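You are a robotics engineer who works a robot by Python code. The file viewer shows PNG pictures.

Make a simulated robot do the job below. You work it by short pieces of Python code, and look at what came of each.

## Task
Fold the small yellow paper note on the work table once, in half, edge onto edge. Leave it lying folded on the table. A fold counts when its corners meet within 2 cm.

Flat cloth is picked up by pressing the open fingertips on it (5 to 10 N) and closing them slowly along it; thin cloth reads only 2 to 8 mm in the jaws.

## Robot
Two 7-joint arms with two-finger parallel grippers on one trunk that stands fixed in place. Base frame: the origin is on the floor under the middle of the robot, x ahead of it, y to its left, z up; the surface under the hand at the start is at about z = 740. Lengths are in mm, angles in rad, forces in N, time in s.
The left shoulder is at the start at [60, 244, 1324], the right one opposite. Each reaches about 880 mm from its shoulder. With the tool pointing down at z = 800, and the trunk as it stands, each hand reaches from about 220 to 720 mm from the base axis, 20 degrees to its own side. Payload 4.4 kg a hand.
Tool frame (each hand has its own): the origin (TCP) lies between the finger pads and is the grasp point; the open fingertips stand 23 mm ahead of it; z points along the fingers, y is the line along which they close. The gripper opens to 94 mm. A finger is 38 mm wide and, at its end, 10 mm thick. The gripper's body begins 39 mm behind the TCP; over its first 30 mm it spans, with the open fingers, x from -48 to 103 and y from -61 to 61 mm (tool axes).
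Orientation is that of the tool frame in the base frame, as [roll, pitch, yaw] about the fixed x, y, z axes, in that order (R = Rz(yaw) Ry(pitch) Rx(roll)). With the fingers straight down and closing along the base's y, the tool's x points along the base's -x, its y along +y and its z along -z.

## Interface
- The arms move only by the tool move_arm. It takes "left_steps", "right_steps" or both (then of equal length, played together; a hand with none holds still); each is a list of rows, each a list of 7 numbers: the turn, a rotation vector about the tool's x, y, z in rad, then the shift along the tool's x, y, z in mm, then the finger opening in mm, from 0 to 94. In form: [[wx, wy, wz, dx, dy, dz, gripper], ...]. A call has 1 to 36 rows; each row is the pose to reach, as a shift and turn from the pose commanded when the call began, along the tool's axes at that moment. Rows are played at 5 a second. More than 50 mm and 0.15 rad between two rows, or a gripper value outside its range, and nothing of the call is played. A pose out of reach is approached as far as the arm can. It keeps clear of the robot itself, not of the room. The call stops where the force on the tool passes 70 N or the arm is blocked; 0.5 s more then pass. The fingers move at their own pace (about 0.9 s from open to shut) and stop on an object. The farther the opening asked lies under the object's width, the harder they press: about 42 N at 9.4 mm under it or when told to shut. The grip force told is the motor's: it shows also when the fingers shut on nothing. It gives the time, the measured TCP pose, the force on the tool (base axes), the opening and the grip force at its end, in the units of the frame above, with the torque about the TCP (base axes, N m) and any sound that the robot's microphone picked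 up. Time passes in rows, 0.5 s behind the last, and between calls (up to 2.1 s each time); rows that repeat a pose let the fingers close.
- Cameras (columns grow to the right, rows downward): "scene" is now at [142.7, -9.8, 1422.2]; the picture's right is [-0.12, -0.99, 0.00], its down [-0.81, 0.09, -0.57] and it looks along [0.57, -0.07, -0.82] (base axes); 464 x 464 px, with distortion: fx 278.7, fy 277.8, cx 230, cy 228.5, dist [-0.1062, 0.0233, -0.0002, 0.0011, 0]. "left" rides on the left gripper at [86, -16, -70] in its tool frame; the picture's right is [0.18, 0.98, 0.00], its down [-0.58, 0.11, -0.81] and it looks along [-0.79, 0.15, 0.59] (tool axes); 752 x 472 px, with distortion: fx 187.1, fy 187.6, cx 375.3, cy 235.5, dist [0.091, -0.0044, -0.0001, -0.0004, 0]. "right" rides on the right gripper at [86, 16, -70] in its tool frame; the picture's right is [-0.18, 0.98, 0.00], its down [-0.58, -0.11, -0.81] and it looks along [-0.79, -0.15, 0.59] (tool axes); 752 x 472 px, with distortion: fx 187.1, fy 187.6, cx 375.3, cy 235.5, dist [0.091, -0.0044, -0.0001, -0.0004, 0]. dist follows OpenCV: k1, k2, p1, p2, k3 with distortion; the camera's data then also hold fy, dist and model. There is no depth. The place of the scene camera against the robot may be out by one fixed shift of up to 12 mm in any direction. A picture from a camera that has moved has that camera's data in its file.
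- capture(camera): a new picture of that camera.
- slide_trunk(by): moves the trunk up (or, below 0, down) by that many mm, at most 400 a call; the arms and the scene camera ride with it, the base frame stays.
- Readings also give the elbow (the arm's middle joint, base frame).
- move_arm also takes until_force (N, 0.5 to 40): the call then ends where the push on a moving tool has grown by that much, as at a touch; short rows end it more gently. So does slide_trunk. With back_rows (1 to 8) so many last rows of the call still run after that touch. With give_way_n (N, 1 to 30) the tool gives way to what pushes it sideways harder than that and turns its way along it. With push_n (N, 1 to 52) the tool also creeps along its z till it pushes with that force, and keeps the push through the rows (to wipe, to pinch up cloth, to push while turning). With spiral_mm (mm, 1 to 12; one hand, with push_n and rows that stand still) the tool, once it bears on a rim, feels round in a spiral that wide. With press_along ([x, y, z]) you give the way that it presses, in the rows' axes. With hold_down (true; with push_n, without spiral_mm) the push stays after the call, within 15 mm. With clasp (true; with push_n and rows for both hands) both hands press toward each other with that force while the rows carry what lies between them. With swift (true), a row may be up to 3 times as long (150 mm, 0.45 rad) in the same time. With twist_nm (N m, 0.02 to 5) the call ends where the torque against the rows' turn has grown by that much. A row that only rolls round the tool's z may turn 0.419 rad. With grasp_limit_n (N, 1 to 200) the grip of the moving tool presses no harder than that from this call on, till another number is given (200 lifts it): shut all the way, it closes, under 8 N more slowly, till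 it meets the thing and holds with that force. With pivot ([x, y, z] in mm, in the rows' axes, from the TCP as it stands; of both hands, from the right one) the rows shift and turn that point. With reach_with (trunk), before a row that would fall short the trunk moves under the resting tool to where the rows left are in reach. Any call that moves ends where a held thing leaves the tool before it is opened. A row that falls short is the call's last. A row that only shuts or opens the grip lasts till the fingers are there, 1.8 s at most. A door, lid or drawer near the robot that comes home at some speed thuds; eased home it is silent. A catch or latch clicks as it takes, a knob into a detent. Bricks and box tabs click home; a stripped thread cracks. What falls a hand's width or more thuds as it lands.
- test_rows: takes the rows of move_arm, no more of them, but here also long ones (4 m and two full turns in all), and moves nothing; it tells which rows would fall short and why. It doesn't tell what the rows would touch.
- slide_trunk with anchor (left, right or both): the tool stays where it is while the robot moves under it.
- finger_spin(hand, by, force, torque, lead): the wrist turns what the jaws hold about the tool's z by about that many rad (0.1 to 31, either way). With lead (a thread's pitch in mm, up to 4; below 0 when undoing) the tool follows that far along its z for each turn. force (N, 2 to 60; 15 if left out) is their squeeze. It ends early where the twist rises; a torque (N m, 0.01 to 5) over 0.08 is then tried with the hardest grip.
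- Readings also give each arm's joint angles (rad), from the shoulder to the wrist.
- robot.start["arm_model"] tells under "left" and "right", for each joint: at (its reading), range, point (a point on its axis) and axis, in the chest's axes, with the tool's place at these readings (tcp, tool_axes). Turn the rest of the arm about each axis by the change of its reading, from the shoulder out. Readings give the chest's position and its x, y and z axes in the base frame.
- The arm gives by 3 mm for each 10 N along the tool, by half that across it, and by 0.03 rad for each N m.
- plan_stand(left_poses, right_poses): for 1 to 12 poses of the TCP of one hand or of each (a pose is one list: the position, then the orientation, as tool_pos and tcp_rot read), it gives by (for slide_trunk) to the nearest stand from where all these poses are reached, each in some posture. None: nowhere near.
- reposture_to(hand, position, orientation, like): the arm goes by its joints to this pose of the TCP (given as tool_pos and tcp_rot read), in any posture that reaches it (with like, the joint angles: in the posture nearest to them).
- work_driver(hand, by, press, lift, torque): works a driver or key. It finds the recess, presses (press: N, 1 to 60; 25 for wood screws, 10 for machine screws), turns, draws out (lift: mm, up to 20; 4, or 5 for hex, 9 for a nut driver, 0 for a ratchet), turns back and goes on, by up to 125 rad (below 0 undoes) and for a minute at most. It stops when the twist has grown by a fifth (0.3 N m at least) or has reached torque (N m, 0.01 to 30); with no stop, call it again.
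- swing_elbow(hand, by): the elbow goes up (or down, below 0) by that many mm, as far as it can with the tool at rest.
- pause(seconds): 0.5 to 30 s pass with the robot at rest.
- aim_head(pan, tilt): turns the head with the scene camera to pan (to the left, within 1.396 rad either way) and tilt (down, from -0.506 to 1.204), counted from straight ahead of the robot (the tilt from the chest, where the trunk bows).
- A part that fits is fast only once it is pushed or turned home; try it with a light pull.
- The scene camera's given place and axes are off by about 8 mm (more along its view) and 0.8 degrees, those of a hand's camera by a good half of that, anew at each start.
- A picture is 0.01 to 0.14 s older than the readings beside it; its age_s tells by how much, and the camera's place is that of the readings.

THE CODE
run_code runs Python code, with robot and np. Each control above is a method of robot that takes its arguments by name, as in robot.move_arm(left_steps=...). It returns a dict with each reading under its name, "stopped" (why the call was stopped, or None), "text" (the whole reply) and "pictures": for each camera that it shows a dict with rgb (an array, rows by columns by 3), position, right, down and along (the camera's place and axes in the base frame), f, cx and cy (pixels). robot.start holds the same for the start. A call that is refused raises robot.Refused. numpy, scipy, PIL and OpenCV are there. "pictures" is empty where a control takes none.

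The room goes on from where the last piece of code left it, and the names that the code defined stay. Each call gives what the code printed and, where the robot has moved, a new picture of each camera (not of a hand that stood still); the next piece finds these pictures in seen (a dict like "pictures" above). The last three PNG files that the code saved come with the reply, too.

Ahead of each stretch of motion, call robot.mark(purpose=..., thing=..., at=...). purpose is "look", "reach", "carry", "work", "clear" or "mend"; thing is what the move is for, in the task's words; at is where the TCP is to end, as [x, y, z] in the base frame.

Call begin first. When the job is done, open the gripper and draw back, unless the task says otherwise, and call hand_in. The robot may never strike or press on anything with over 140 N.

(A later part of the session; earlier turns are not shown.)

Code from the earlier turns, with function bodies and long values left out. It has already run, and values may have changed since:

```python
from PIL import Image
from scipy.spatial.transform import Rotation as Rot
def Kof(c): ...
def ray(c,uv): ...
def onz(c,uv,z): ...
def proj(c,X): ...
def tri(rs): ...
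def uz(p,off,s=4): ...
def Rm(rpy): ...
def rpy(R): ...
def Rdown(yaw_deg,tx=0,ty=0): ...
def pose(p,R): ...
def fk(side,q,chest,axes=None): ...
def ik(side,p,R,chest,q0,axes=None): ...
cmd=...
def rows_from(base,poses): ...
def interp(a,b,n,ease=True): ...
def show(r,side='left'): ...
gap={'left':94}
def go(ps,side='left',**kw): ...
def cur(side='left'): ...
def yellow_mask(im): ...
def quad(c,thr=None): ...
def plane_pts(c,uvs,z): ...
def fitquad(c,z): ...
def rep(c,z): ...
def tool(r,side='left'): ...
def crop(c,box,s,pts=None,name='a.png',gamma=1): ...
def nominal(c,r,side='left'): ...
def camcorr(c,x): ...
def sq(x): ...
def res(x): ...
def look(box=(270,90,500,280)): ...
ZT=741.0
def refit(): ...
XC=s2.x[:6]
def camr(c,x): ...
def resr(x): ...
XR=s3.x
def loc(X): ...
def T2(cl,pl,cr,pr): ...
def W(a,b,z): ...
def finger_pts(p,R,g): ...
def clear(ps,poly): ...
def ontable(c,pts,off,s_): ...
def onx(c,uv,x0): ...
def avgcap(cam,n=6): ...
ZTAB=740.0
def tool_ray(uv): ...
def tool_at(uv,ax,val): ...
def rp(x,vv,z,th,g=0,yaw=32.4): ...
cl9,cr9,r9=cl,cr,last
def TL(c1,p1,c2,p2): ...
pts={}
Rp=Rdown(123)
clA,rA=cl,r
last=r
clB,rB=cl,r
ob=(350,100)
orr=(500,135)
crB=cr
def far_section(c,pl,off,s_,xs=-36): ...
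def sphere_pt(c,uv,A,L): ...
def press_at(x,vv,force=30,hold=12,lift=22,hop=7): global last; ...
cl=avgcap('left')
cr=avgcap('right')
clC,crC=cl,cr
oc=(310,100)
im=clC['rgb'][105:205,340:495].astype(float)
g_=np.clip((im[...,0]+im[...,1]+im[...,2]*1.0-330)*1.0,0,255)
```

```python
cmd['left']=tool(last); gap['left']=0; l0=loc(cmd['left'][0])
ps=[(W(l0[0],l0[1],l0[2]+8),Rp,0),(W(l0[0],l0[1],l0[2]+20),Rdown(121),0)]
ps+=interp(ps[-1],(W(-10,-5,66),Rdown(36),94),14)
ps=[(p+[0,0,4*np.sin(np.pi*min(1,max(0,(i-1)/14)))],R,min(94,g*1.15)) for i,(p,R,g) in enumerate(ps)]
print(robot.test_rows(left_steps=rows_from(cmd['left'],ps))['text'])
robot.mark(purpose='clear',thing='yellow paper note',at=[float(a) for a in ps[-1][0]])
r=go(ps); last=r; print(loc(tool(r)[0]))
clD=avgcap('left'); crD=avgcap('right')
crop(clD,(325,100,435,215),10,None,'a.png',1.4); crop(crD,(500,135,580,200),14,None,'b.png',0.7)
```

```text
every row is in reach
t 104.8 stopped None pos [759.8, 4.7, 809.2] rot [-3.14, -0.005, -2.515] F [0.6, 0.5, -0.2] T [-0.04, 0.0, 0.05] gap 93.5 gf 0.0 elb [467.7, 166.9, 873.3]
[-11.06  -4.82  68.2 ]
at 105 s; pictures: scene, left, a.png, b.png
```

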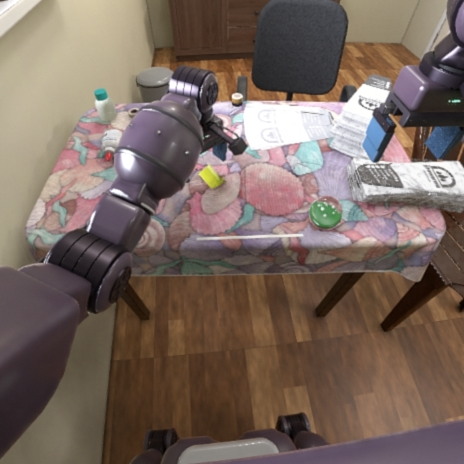

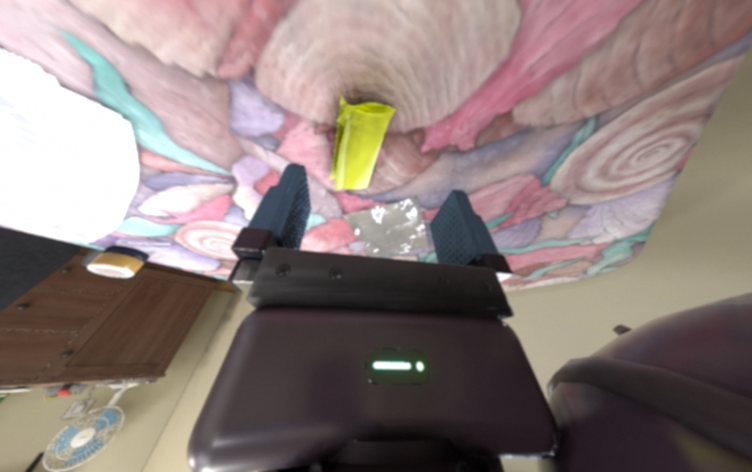

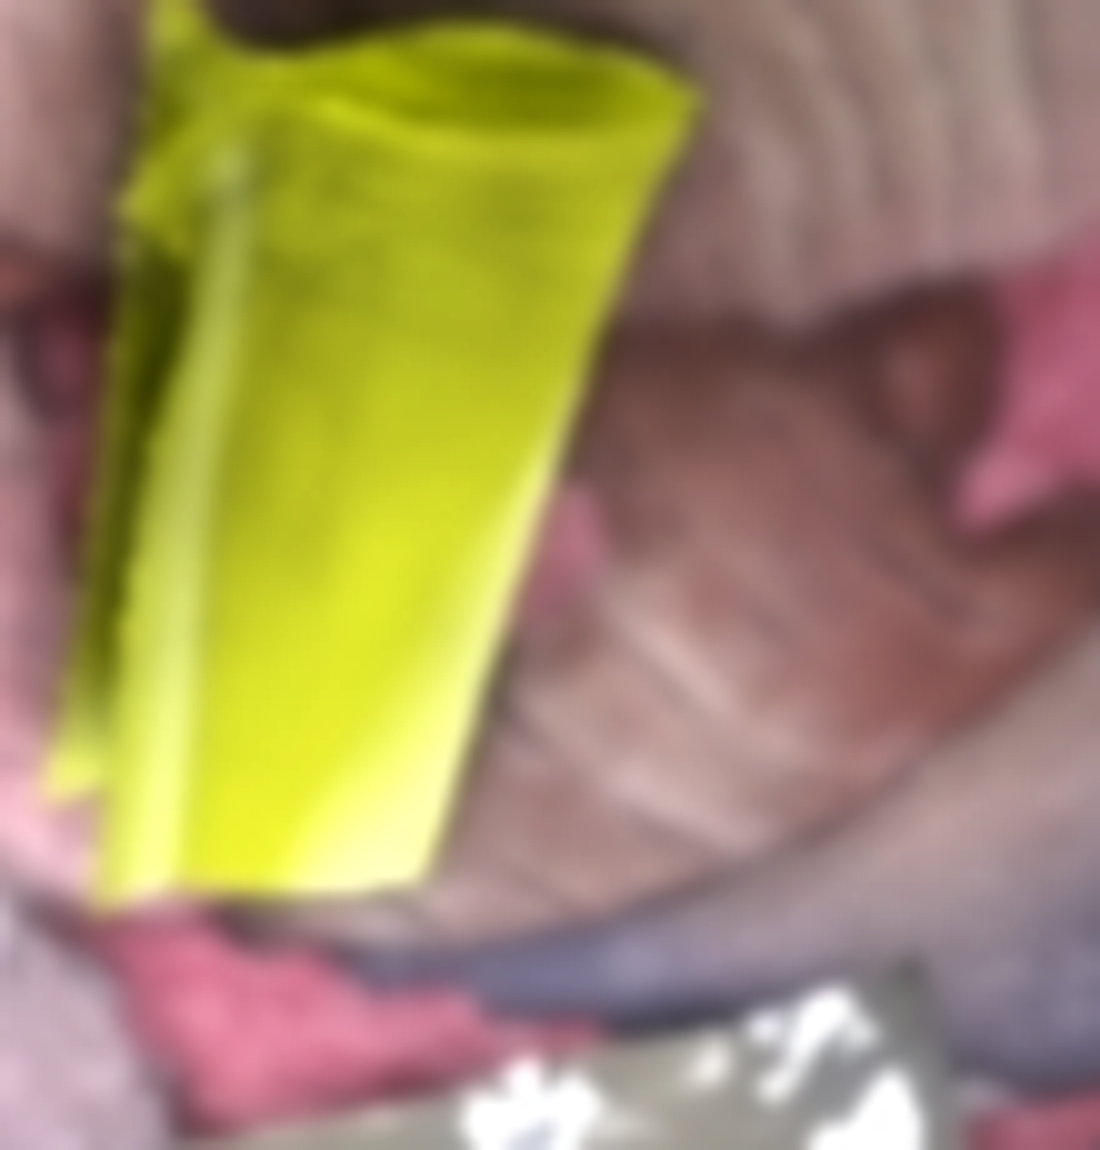

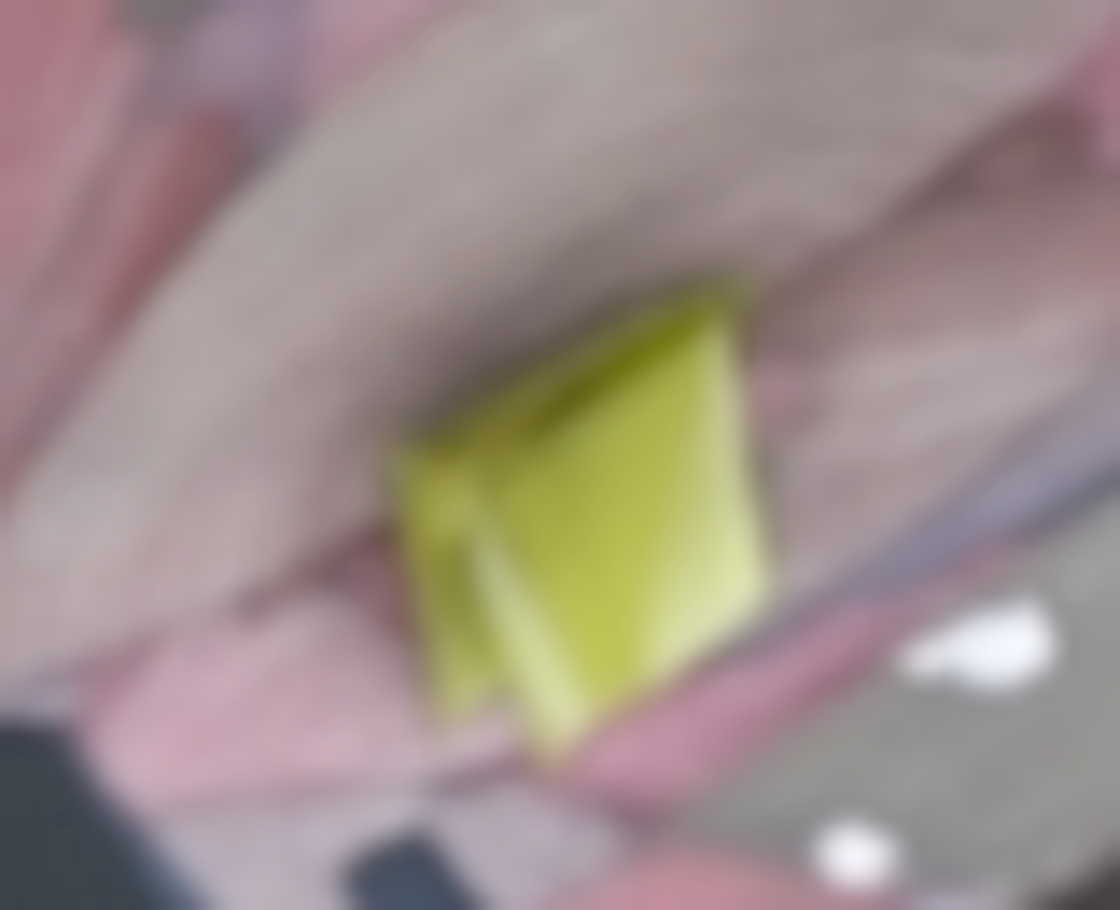

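```python
od=(325,100)
obs={'Bfar':[(335,70),(42,803),(440,728)],'Afar':[(300,297),(92,915),(552,778)],'apex far':[(270,488),(430,885),(775,600)],'apex near':[(978,713),(705,97),(755,272)],'Bnear':[(1250,365),(160,-45),(393,445)]}
fin={}
for k,(a,b,c_) in obs.items():
    rs=[ray(camcorr(clC,XC),uz(a,oc,7)),ray(camcorr(clD,XC),uz(b,od,10)),ray(camr(crD,XR),uz(c_,orr,14))]
    fin[k]=[loc(tri([rs[i] for i in ix])[0]) for ix in ((0,1),(0,2),(0,1,2))]; print(k,fin[k],np.array(tri(rs)[1]))
print('far gap',[round(float(np.linalg.norm(a-b)),1) for a,b in zip(fin['Afar'],fin['Bfar'])])
o,d=ray(camcorr(clD,XC),uz((118,208),od,10)); cand=[o+d*(ZT+z-o[2])/d[2] for z in (10,14,18,22,26)]
print([loc(x) for x in cand])
crop(camcorr(clC,XC),(420,125,500,205),13,cand,'a.png',1.6); crop(camcorr(cl9,XC),(365,140,430,205),16,cand,'c.png',2.0)
crop(clD,(325,85,405,135),16,None,'b.png',1.1)
```

```text
Bfar [array([-31.97, -43.77,   6.04]), array([-32.08, -43.4 ,   3.07]), array([-32.16, -43.87,   3.97])] [1.36 0.97 1.48]
Afar [array([-32.19, -37.09,  19.83]), array([-32.67, -37.03,  19.14]), array([-32.21, -37.54,  19.17])] [2.32 1.11 1.24]
apex far [array([-34.85,  -8.89,   3.04]), array([-34.75, -10.3 ,   4.56]), array([-34.67,  -9.73,   3.94])] [0.42 0.84 0.91]
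apex near [array([34.48, -4.91, 13.83]), array([34.54, -5.6 , 13.01]), array([34.67, -5.62, 12.97])] [2.11 0.2  1.98]
Bnear [array([ 35.04, -38.53,  14.79]), array([ 37.09, -39.12,  12.19]), array([ 35.72, -38.83,  12.52])] [1.07 1.92 1.95]
far gap [15.3, 17.3, 16.5]
[array([ 19.23, -39.99,  10.  ]), array([ 21.08, -39.64,  14.  ]), array([ 22.93, -39.3 ,  18.  ]), array([ 24.78, -38.95,  22.  ]), array([ 26.63, -38.6 ,  26.  ])]
at 105 s; pictures: a.png, c.png, b.png
```

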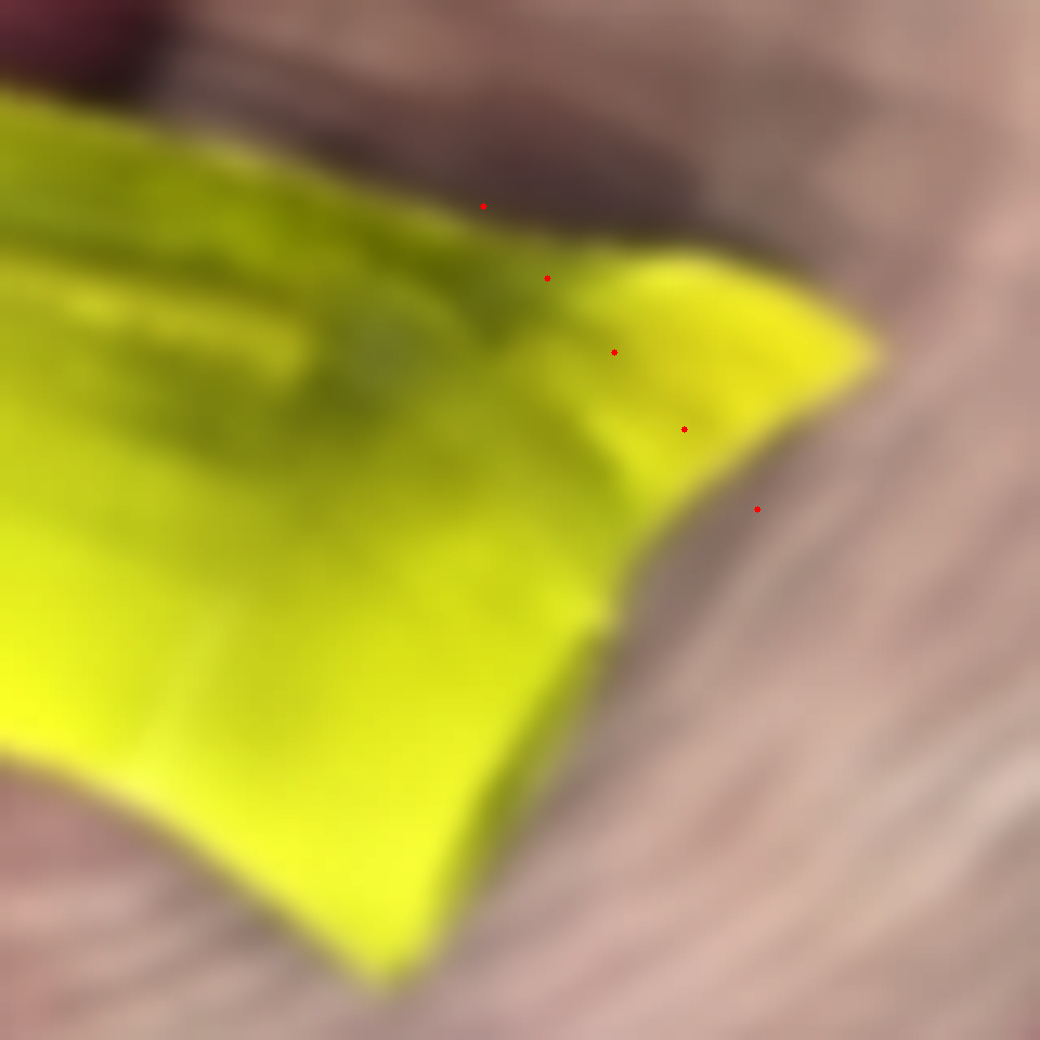

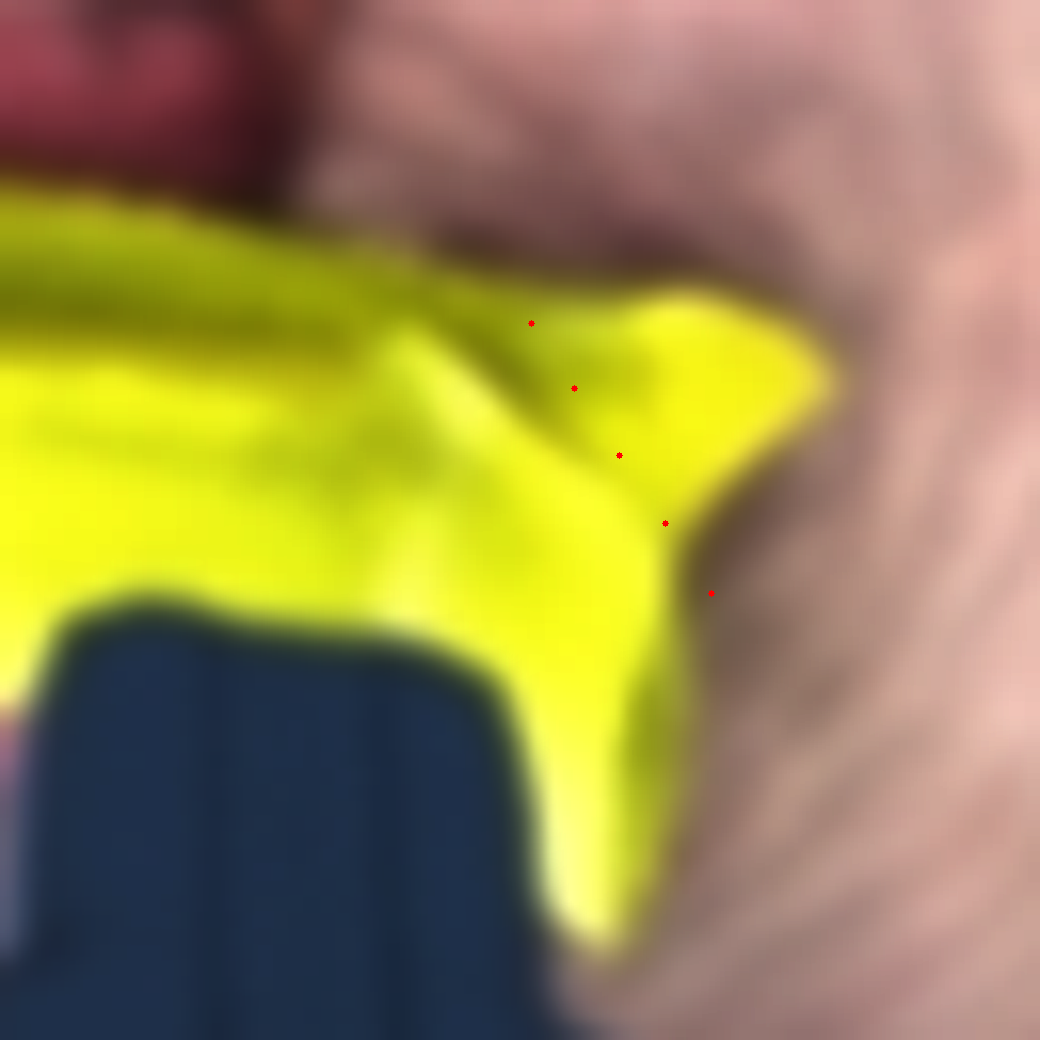

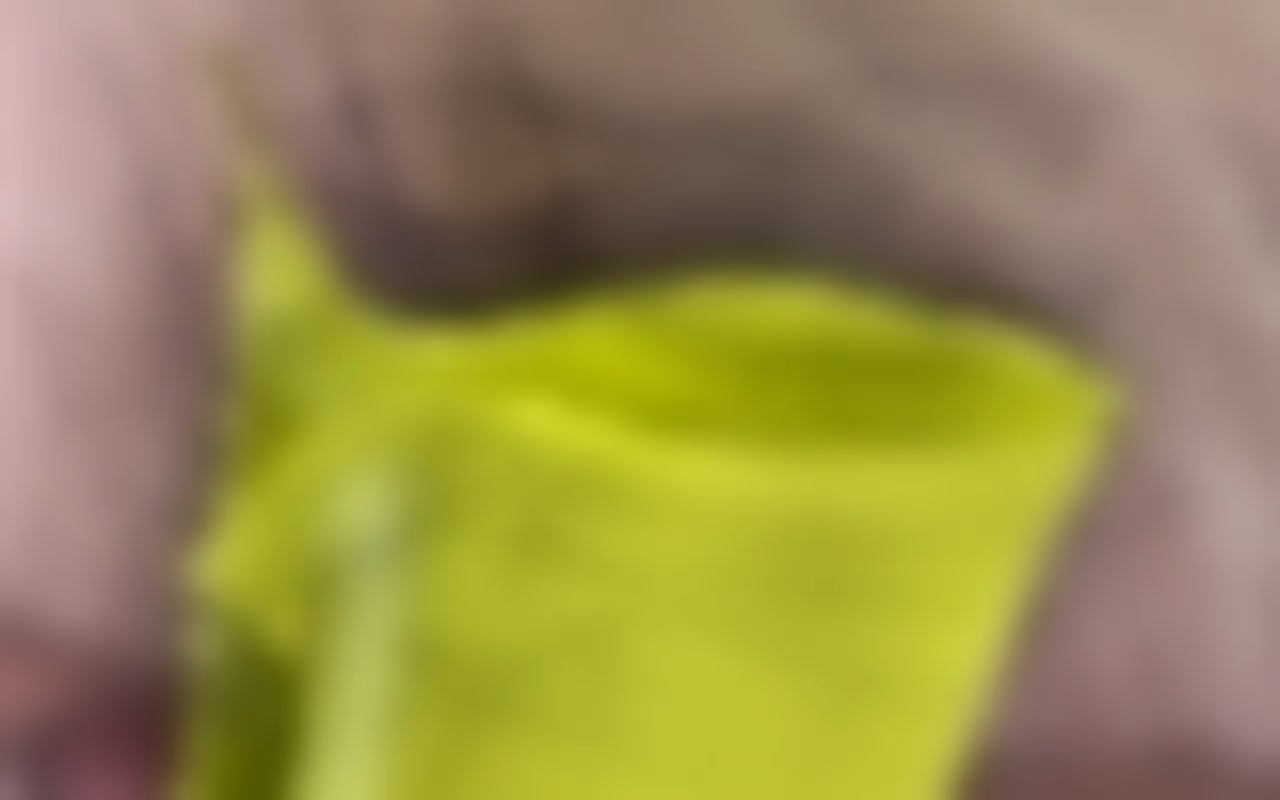

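```python
An=tri([ray(camcorr(clD,XC),uz((190,575),(325,85),16)),ray(camcorr(clC,XC),uz((650,500),(420,125),13))]); Bn=tri([ray(camcorr(clD,XC),uz((205,50),(325,85),16)),ray(camcorr(clC,XC),uz((885,355),(420,125),13))])
print('A near',loc(An[0]),An[1],'B near',loc(Bn[0]),Bn[1],'gap',np.linalg.norm(An[0]-Bn[0]))
Ri=Rdown(119.7,-5)
def hp(x,vv,h,g,R=None):
    R=Ri if R is None else R
    return (W(x,vv,h+ZTAB-ZT)-R@np.array([0,-(g/2+7),23]),R,g)
cmd['left']=tool(last); gap['left']=94
above=hp(-9,-23.5,34,0)
ps=interp(cur(),above,14)
ps=[(p+[0,0,3*np.sin(np.pi*(i+1)/14)],R,max(0,94-(i+1)*10)) for i,(p,R,g) in enumerate(ps)]
ps+=[hp(-9,-23.5,h,0) for h in (26,19)]
print(robot.test_rows(left_steps=rows_from(cmd['left'],ps+[hp(-9,-27,2,0),hp(-9,-27,2,30),hp(-9,-27,3,30,Rdown(119.7,-14)),hp(-9,-27,30,30,Rdown(119.7,-14))]))['text'])
print([loc(p)[2].round(1) for p,R,g in ps]); approach=ps
```

```text
A near [ 24.77 -37.91  23.38] [np.float64(1.0507663567229248), np.float64(1.0507663567229233)] B near [ 36.53 -39.18  13.29] [np.float64(0.8643208200135796), np.float64(0.8643208200135638)] gap 15.551867600656564
every row is in reach
[np.float64(68.4), np.float64(68.3), np.float64(68.1), np.float64(67.7), np.float64(67.1), np.float64(66.3), np.float64(65.4), np.float64(64.2), np.float64(63.0), np.float64(61.7), np.float64(60.3), np.float64(59.0), np.float64(57.7), np.float64(56.5), np.float64(48.5), np.float64(41.5)]
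at 105 s; pictures: scene
```

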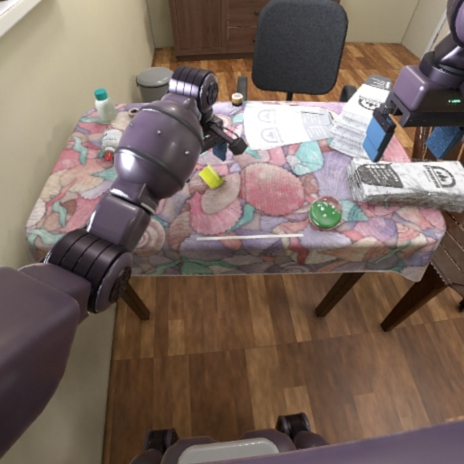

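```python
robot.mark(purpose='mend',thing='yellow paper note',at=[float(a) for a in approach[-1][0]])
r=go(approach); last=r; tp,tR=tool(r); print('holder',loc(tp+tR@[0,-7,23])+[0,0,1], 'axes',Rot.from_matrix(Rdown(119.7).T@tR).as_rotvec(degrees=True))
clE=avgcap('left'); crE=avgcap('right')
crop(clE,(300,110,480,230),7,None,'a.png',1.3); crop(crE,(500,135,580,200),14,None,'b.png',0.7)
```

```text
t 108.6 stopped None pos [763.2, -15.0, 780.1] rot [3.055, -0.001, -1.049] F [-0.5, 0.1, 0.9] T [0.06, 0.0, -0.01] gap 0.1 gf 32.6 elb [450.0, 102.8, 881.7]
holder [ -8.13 -23.48  16.58] axes [-4.96  0.07 -0.19]
at 109 s; pictures: scene, left, a.png, b.png
```

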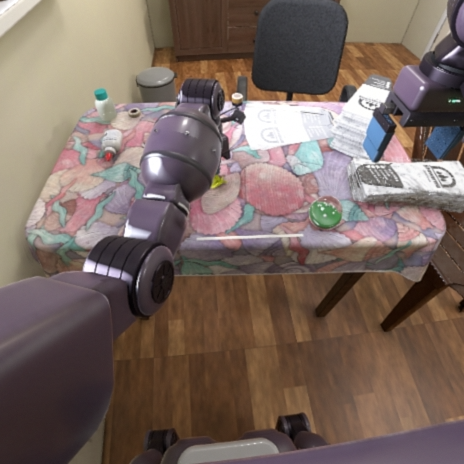

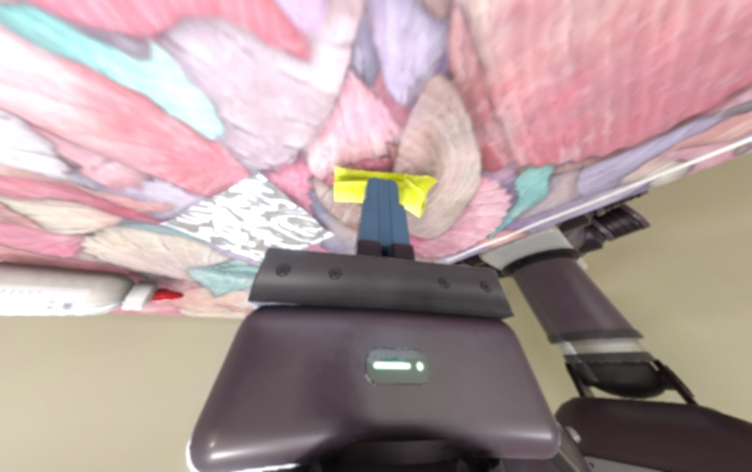

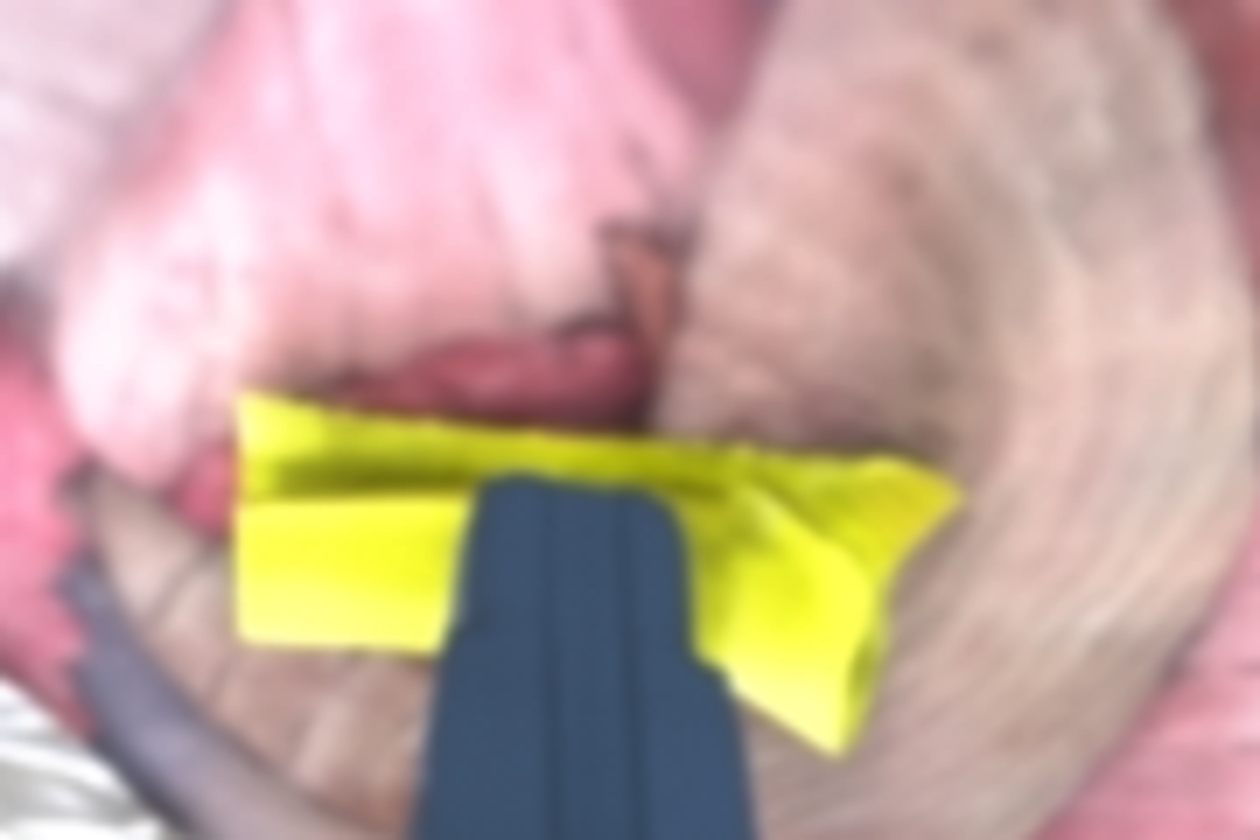

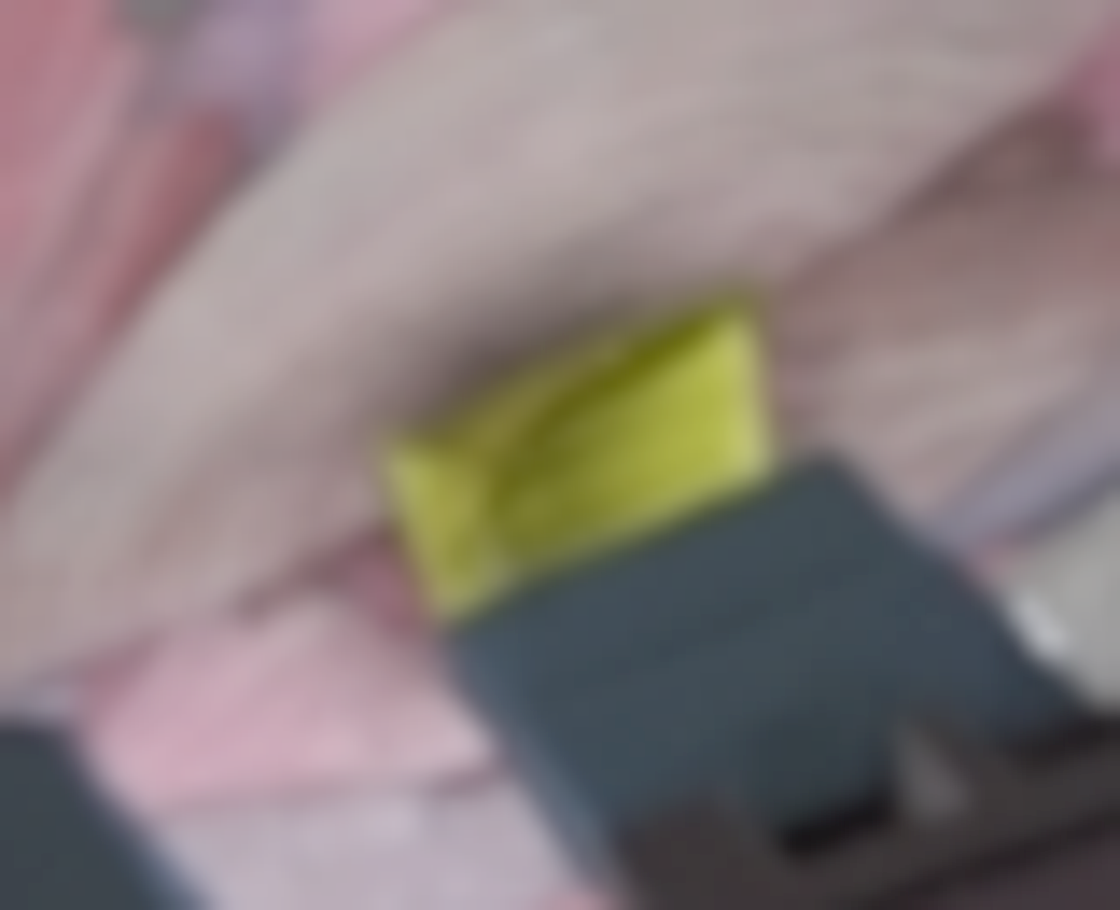

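```python
ps=[hp(-9.5,vv,h,0) for vv,h in [(-23.8,15.5),(-25,12),(-26.5,9),(-27.6,6.3),(-28,4.3)]]
robot.mark(purpose='mend',thing='yellow paper note',at=[float(a) for a in ps[-1][0]])
r=go(ps); tp,tR=tool(r); print('holder',loc(tp+tR@[0,-7,23])+[0,0,1])
r=robot.move_arm(left_steps=[[0,0,0,0,0,0,0]]*4,push_n=4,hold_down=True); show(r); last=r
tp,tR=tool(r); print('holder',loc(tp+tR@[0,-7,23])+[0,0,1],'F tool',tR.T@r['left_force'],'T tool',tR.T@r['left_ft_torque'])
cl=avgcap('left'); cr=avgcap('right')
crop(cl,(300,125,480,245),7,None,'a.png',1.3); crop(cr,(500,135,580,200),14,None,'b.png',0.7)
```

```text
t 109.8 stopped None pos [766.5, -18.9, 766.7] rot [3.055, -0.001, -1.047] F [-0.5, -0.4, 0.1] T [-0.02, -0.03, 0.01] gap 0.1 gf 32.4 elb [453.9, 106.4, 887.0]
holder [ -8.76 -28.54   3.18]
t 110.8 stopped None pos [765.1, -19.6, 765.7] rot [3.057, 0.0, -1.047] F [-0.9, 0.7, 5.8] T [0.03, -0.01, 0.06] gap 0.1 gf 32.1 elb [453.9, 106.4, 887.0]
holder [ -7.26 -28.35   2.19] F tool [-1.06  0.92 -5.74] T tool [ 0.02 -0.02 -0.06]
at 111 s; pictures: scene, left, a.png, b.png
```

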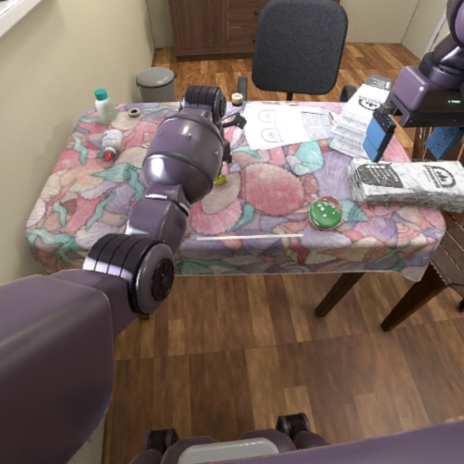

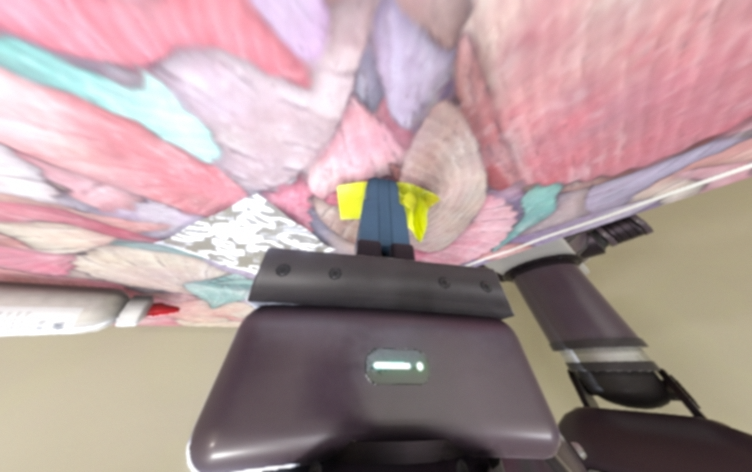

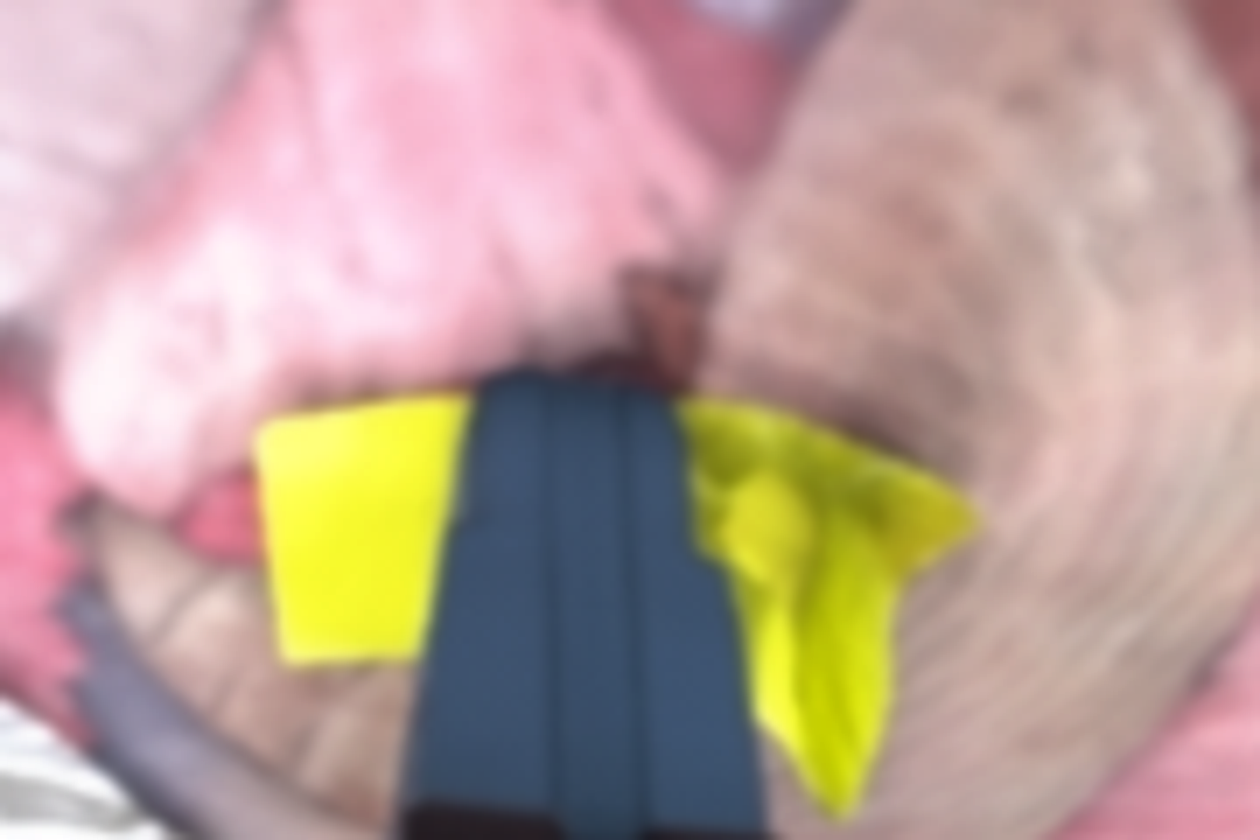

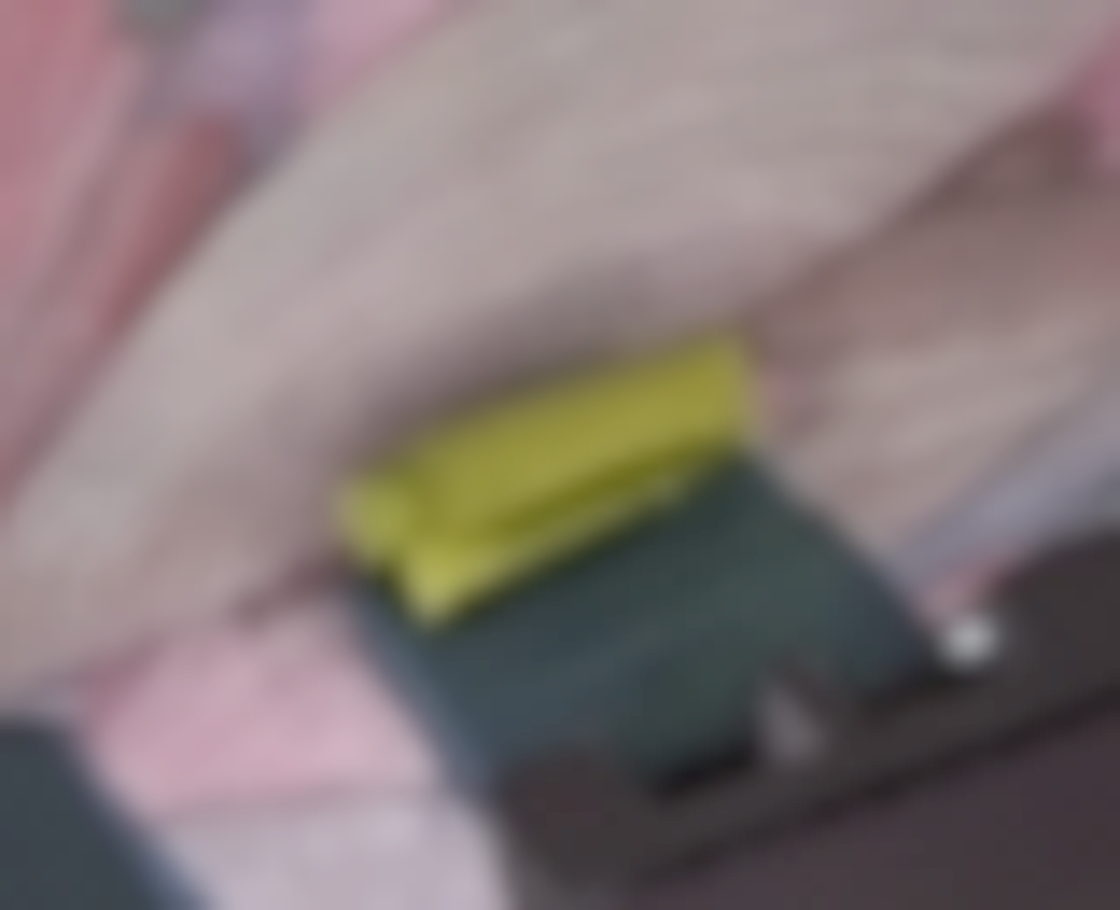

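```python
clF,crF=cl,cr; of=(300,125)
for n,a,b in [('A corner',(725,530),(425,625)),('B corner',(985,520),(335,500)),('apex',(842,820),(745,335)),('A root',(805,570),(440,555)),('B root',(900,580),(415,510))]:
    print(n,T2(clF,uz(a,of,7),crF,uz(b,orr,14)))
sc=avgcap('scene')
crop(clF,(390,170,450,250),14,None,'a.png',1.5); crop(sc,(200,160,240,195),26,None,'b.png')
```

```text
A corner (array([  9.66, -43.41,  17.8 ]), np.float64(1.0))
B corner (array([ 34.52, -44.62,  14.42]), np.float64(2.8))
apex (array([32.66, -8.38, 20.97]), np.float64(4.0))
A root (array([ 18.86, -38.88,  16.63]), np.float64(1.8))
B root (array([ 28.21, -38.84,  16.56]), np.float64(2.6))
at 111 s; pictures: a.png, b.png
```

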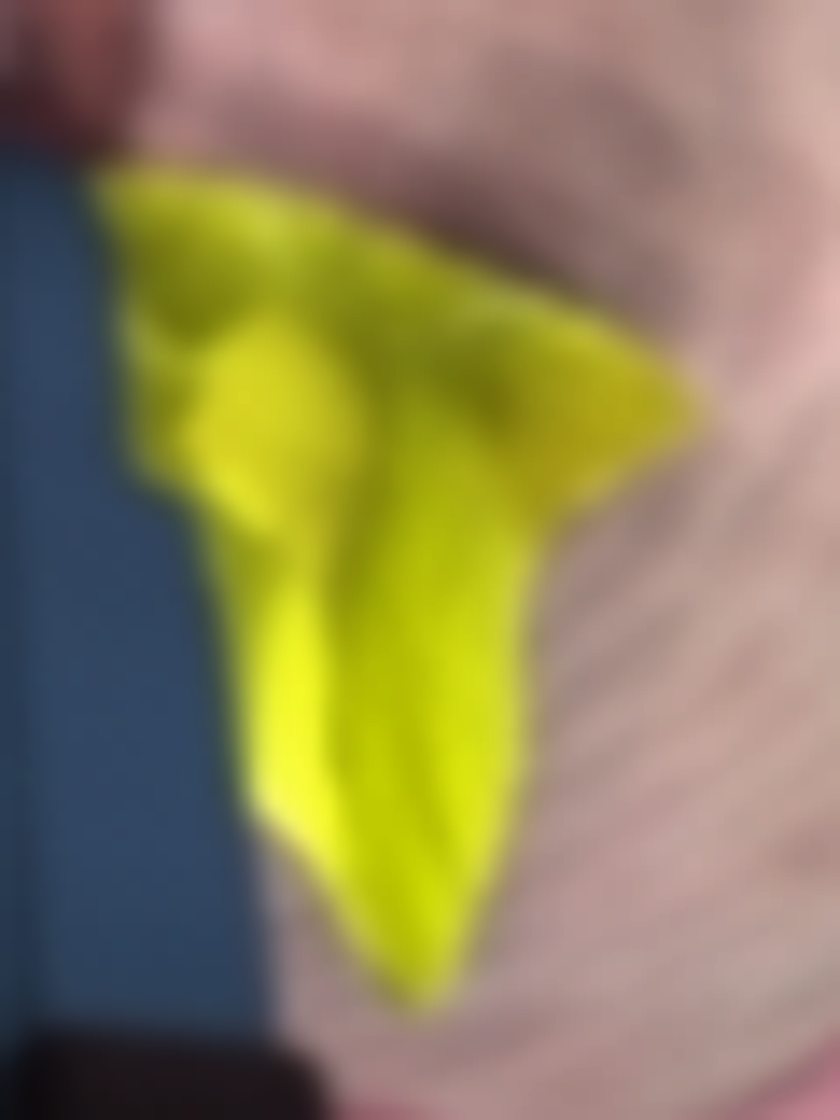

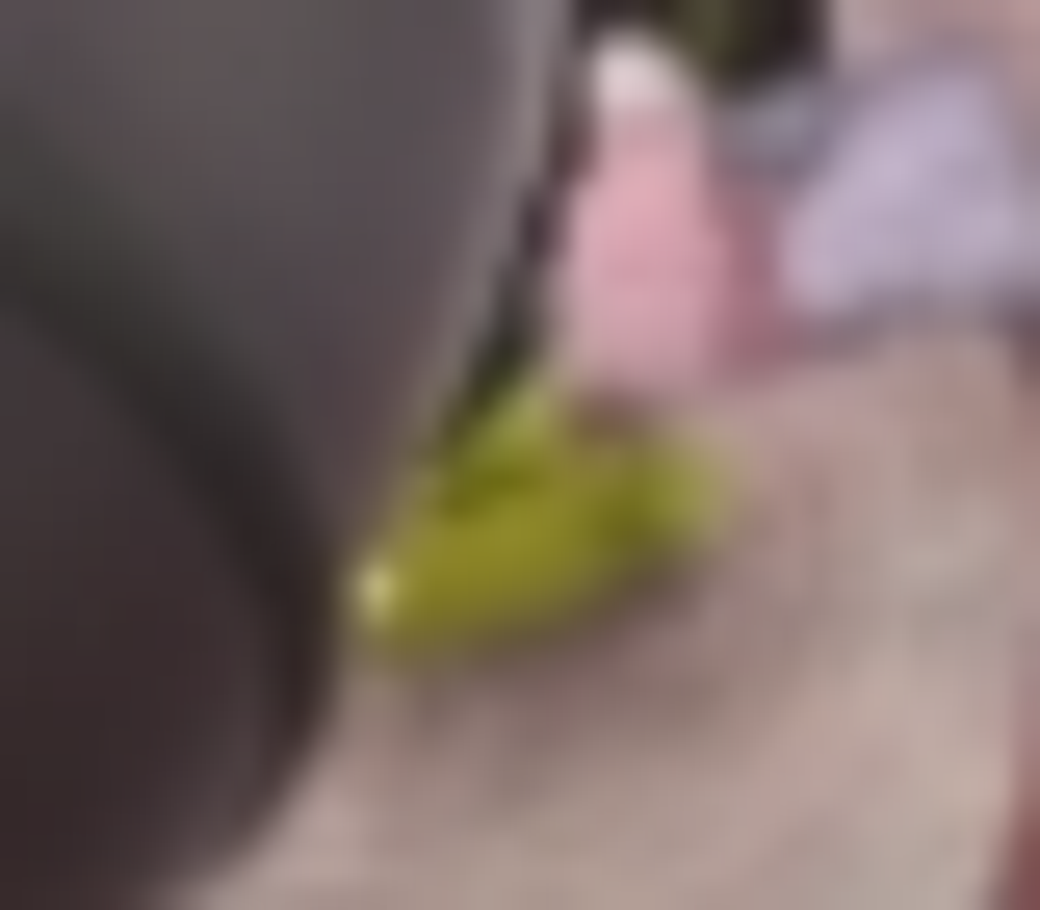

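```python
robot.mark(purpose='mend',thing='yellow paper note',at=[float(a) for a in tool(last)[0]+tool(last)[1]@[0,15,0]])
r=robot.move_arm(left_steps=[[0,0,0,0,g/2,0,g] for g in (3.5,7,10.5,14)],push_n=4,hold_down=True); show(r); last=r
tp,tR=tool(r); g=r['left_finger_gap']; print('holder',loc(tp+tR@[0,-7-g/2,23])+[0,0,1],'sweeper',loc(tp+tR@[0,9+g/2,23])+[0,0,1],'F tool',tR.T@r['left_force'],'T tool',tR.T@r['left_ft_torque'])
cl=avgcap('left'); cr=avgcap('right')
crop(cl,(300,135,470,255),7,None,'a.png',1.3); crop(cr,(500,135,580,200),14,None,'b.png',0.7)
```

```text
t 112.1 stopped None pos [758.3, -22.4, 764.9] rot [3.064, 0.001, -1.053] F [1.4, 0.8, 3.7] T [0.03, -0.05, 0.01] gap 14.3 gf 0.0 elb [448.4, 103.5, 881.2]
holder [ -7.31 -27.42   0.87] sweeper [ 22.85 -25.61   3.22] F tool [-0.01 -1.32 -3.81] T tool [ 0.06 -0.   -0.01]
at 112 s; pictures: scene, left, a.png, b.png
```

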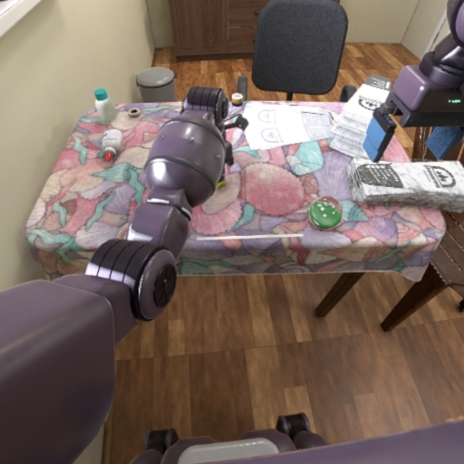

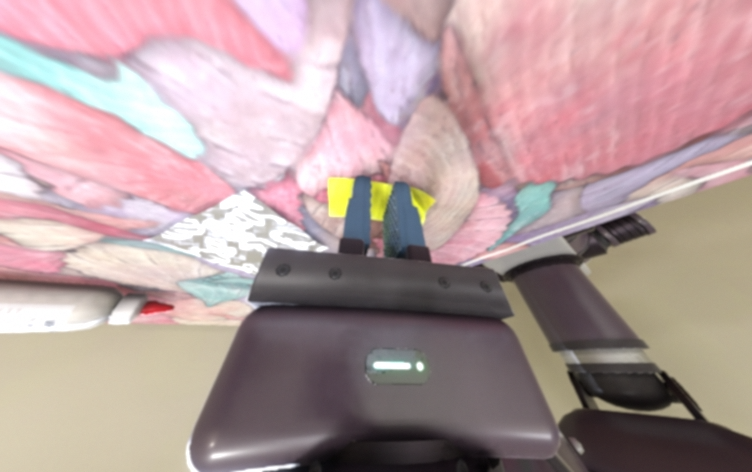

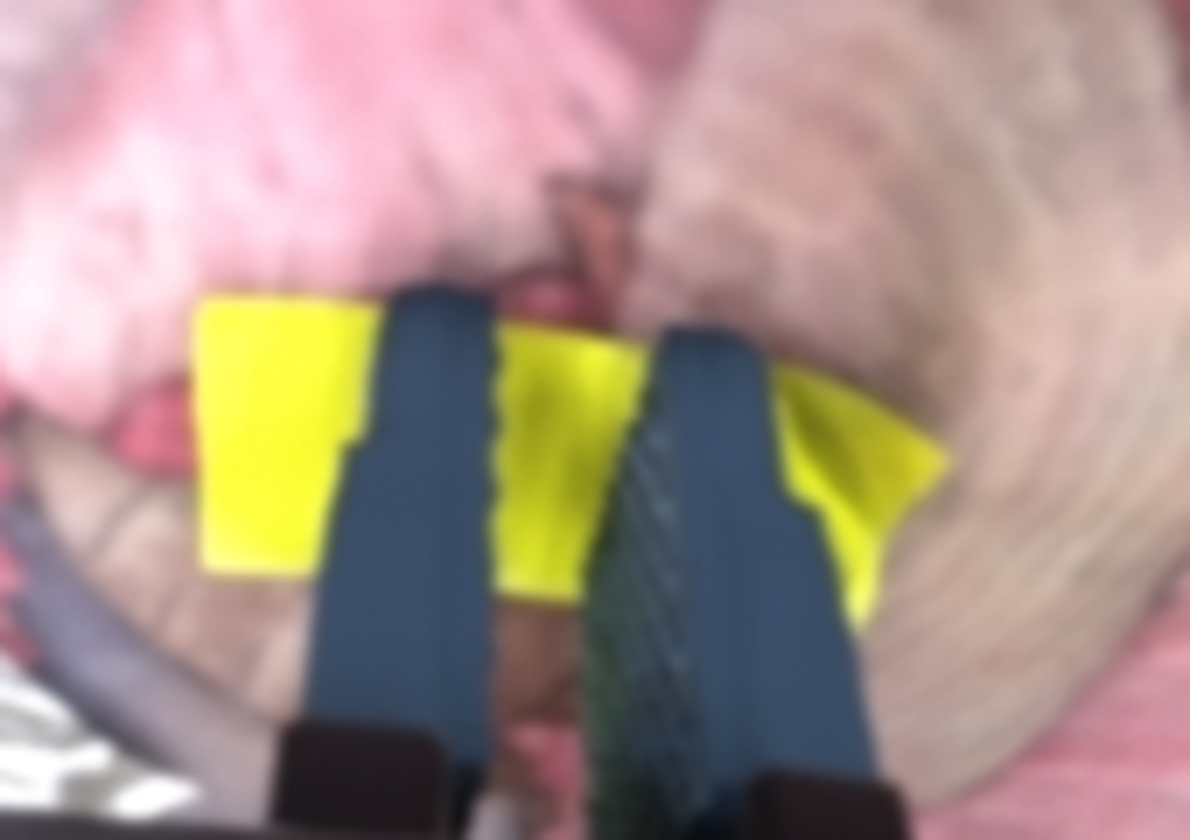

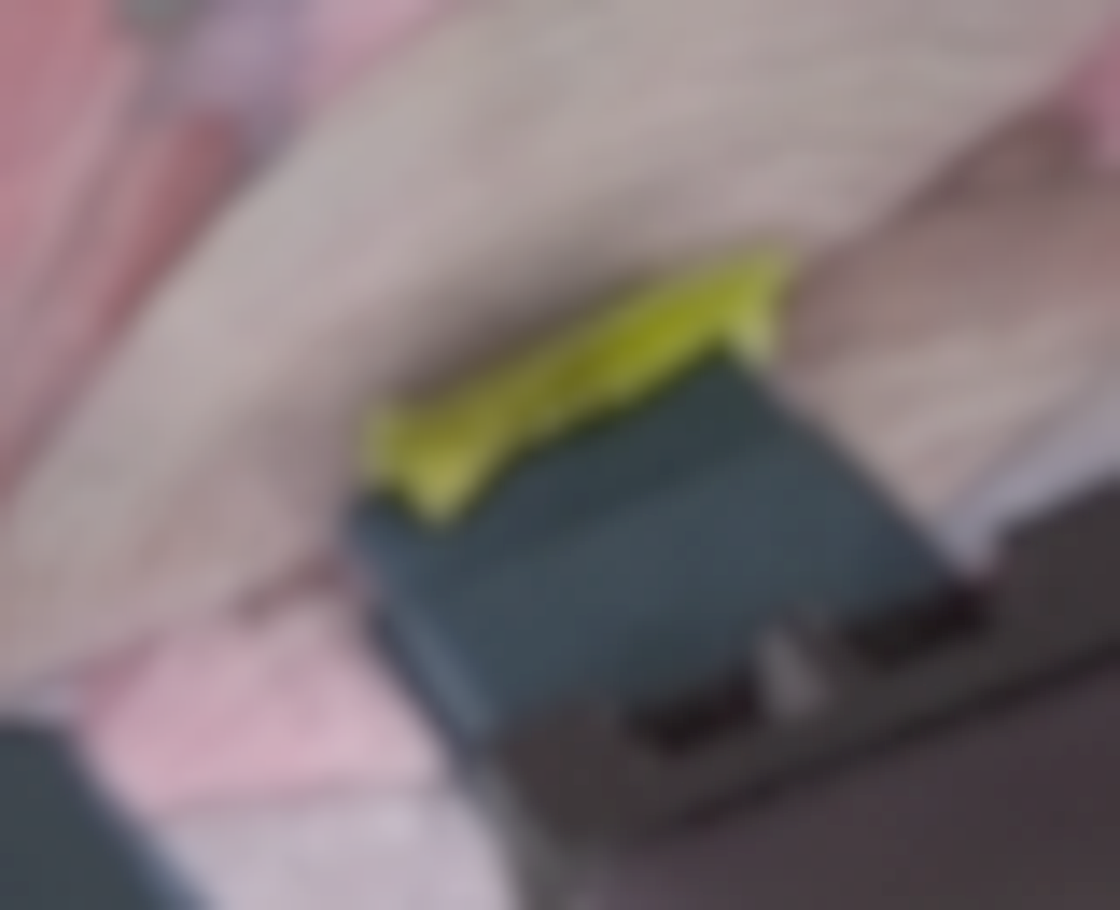

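```python
r=robot.move_arm(left_steps=[[0,0,0,0,(g-14)/2,0,g] for g in (17.5,21,24.5,28,31.5)],push_n=4,hold_down=True); show(r); last=r
tp,tR=tool(r); g=r['left_finger_gap']; print('holder',loc(tp+tR@[0,-7-g/2,23])+[0,0,1],'sweeper',loc(tp+tR@[0,9+g/2,23])+[0,0,1],'F tool',tR.T@r['left_force'],'T tool',tR.T@r['left_ft_torque'])
cl=avgcap('left'); cr=avgcap('right')
crop(cl,(290,135,460,255),7,None,'a.png',1.3); crop(cr,(500,135,580,200),14,None,'b.png',0.7)
```

```text
t 113.4 stopped None pos [752.5, -26.9, 766.3] rot [3.059, -0.002, -1.052] F [1.2, 0.8, 3.8] T [0.12, -0.09, -0.02] gap 31.3 gf 0.4 elb [442.0, 97.4, 875.7]
holder [ -8.33 -28.58   1.51] sweeper [ 38.73 -25.79   5.41] F tool [-0.09 -1.12 -3.91] T tool [ 0.14 -0.06  0.02]
at 113 s; pictures: scene, left, a.png, b.png
```

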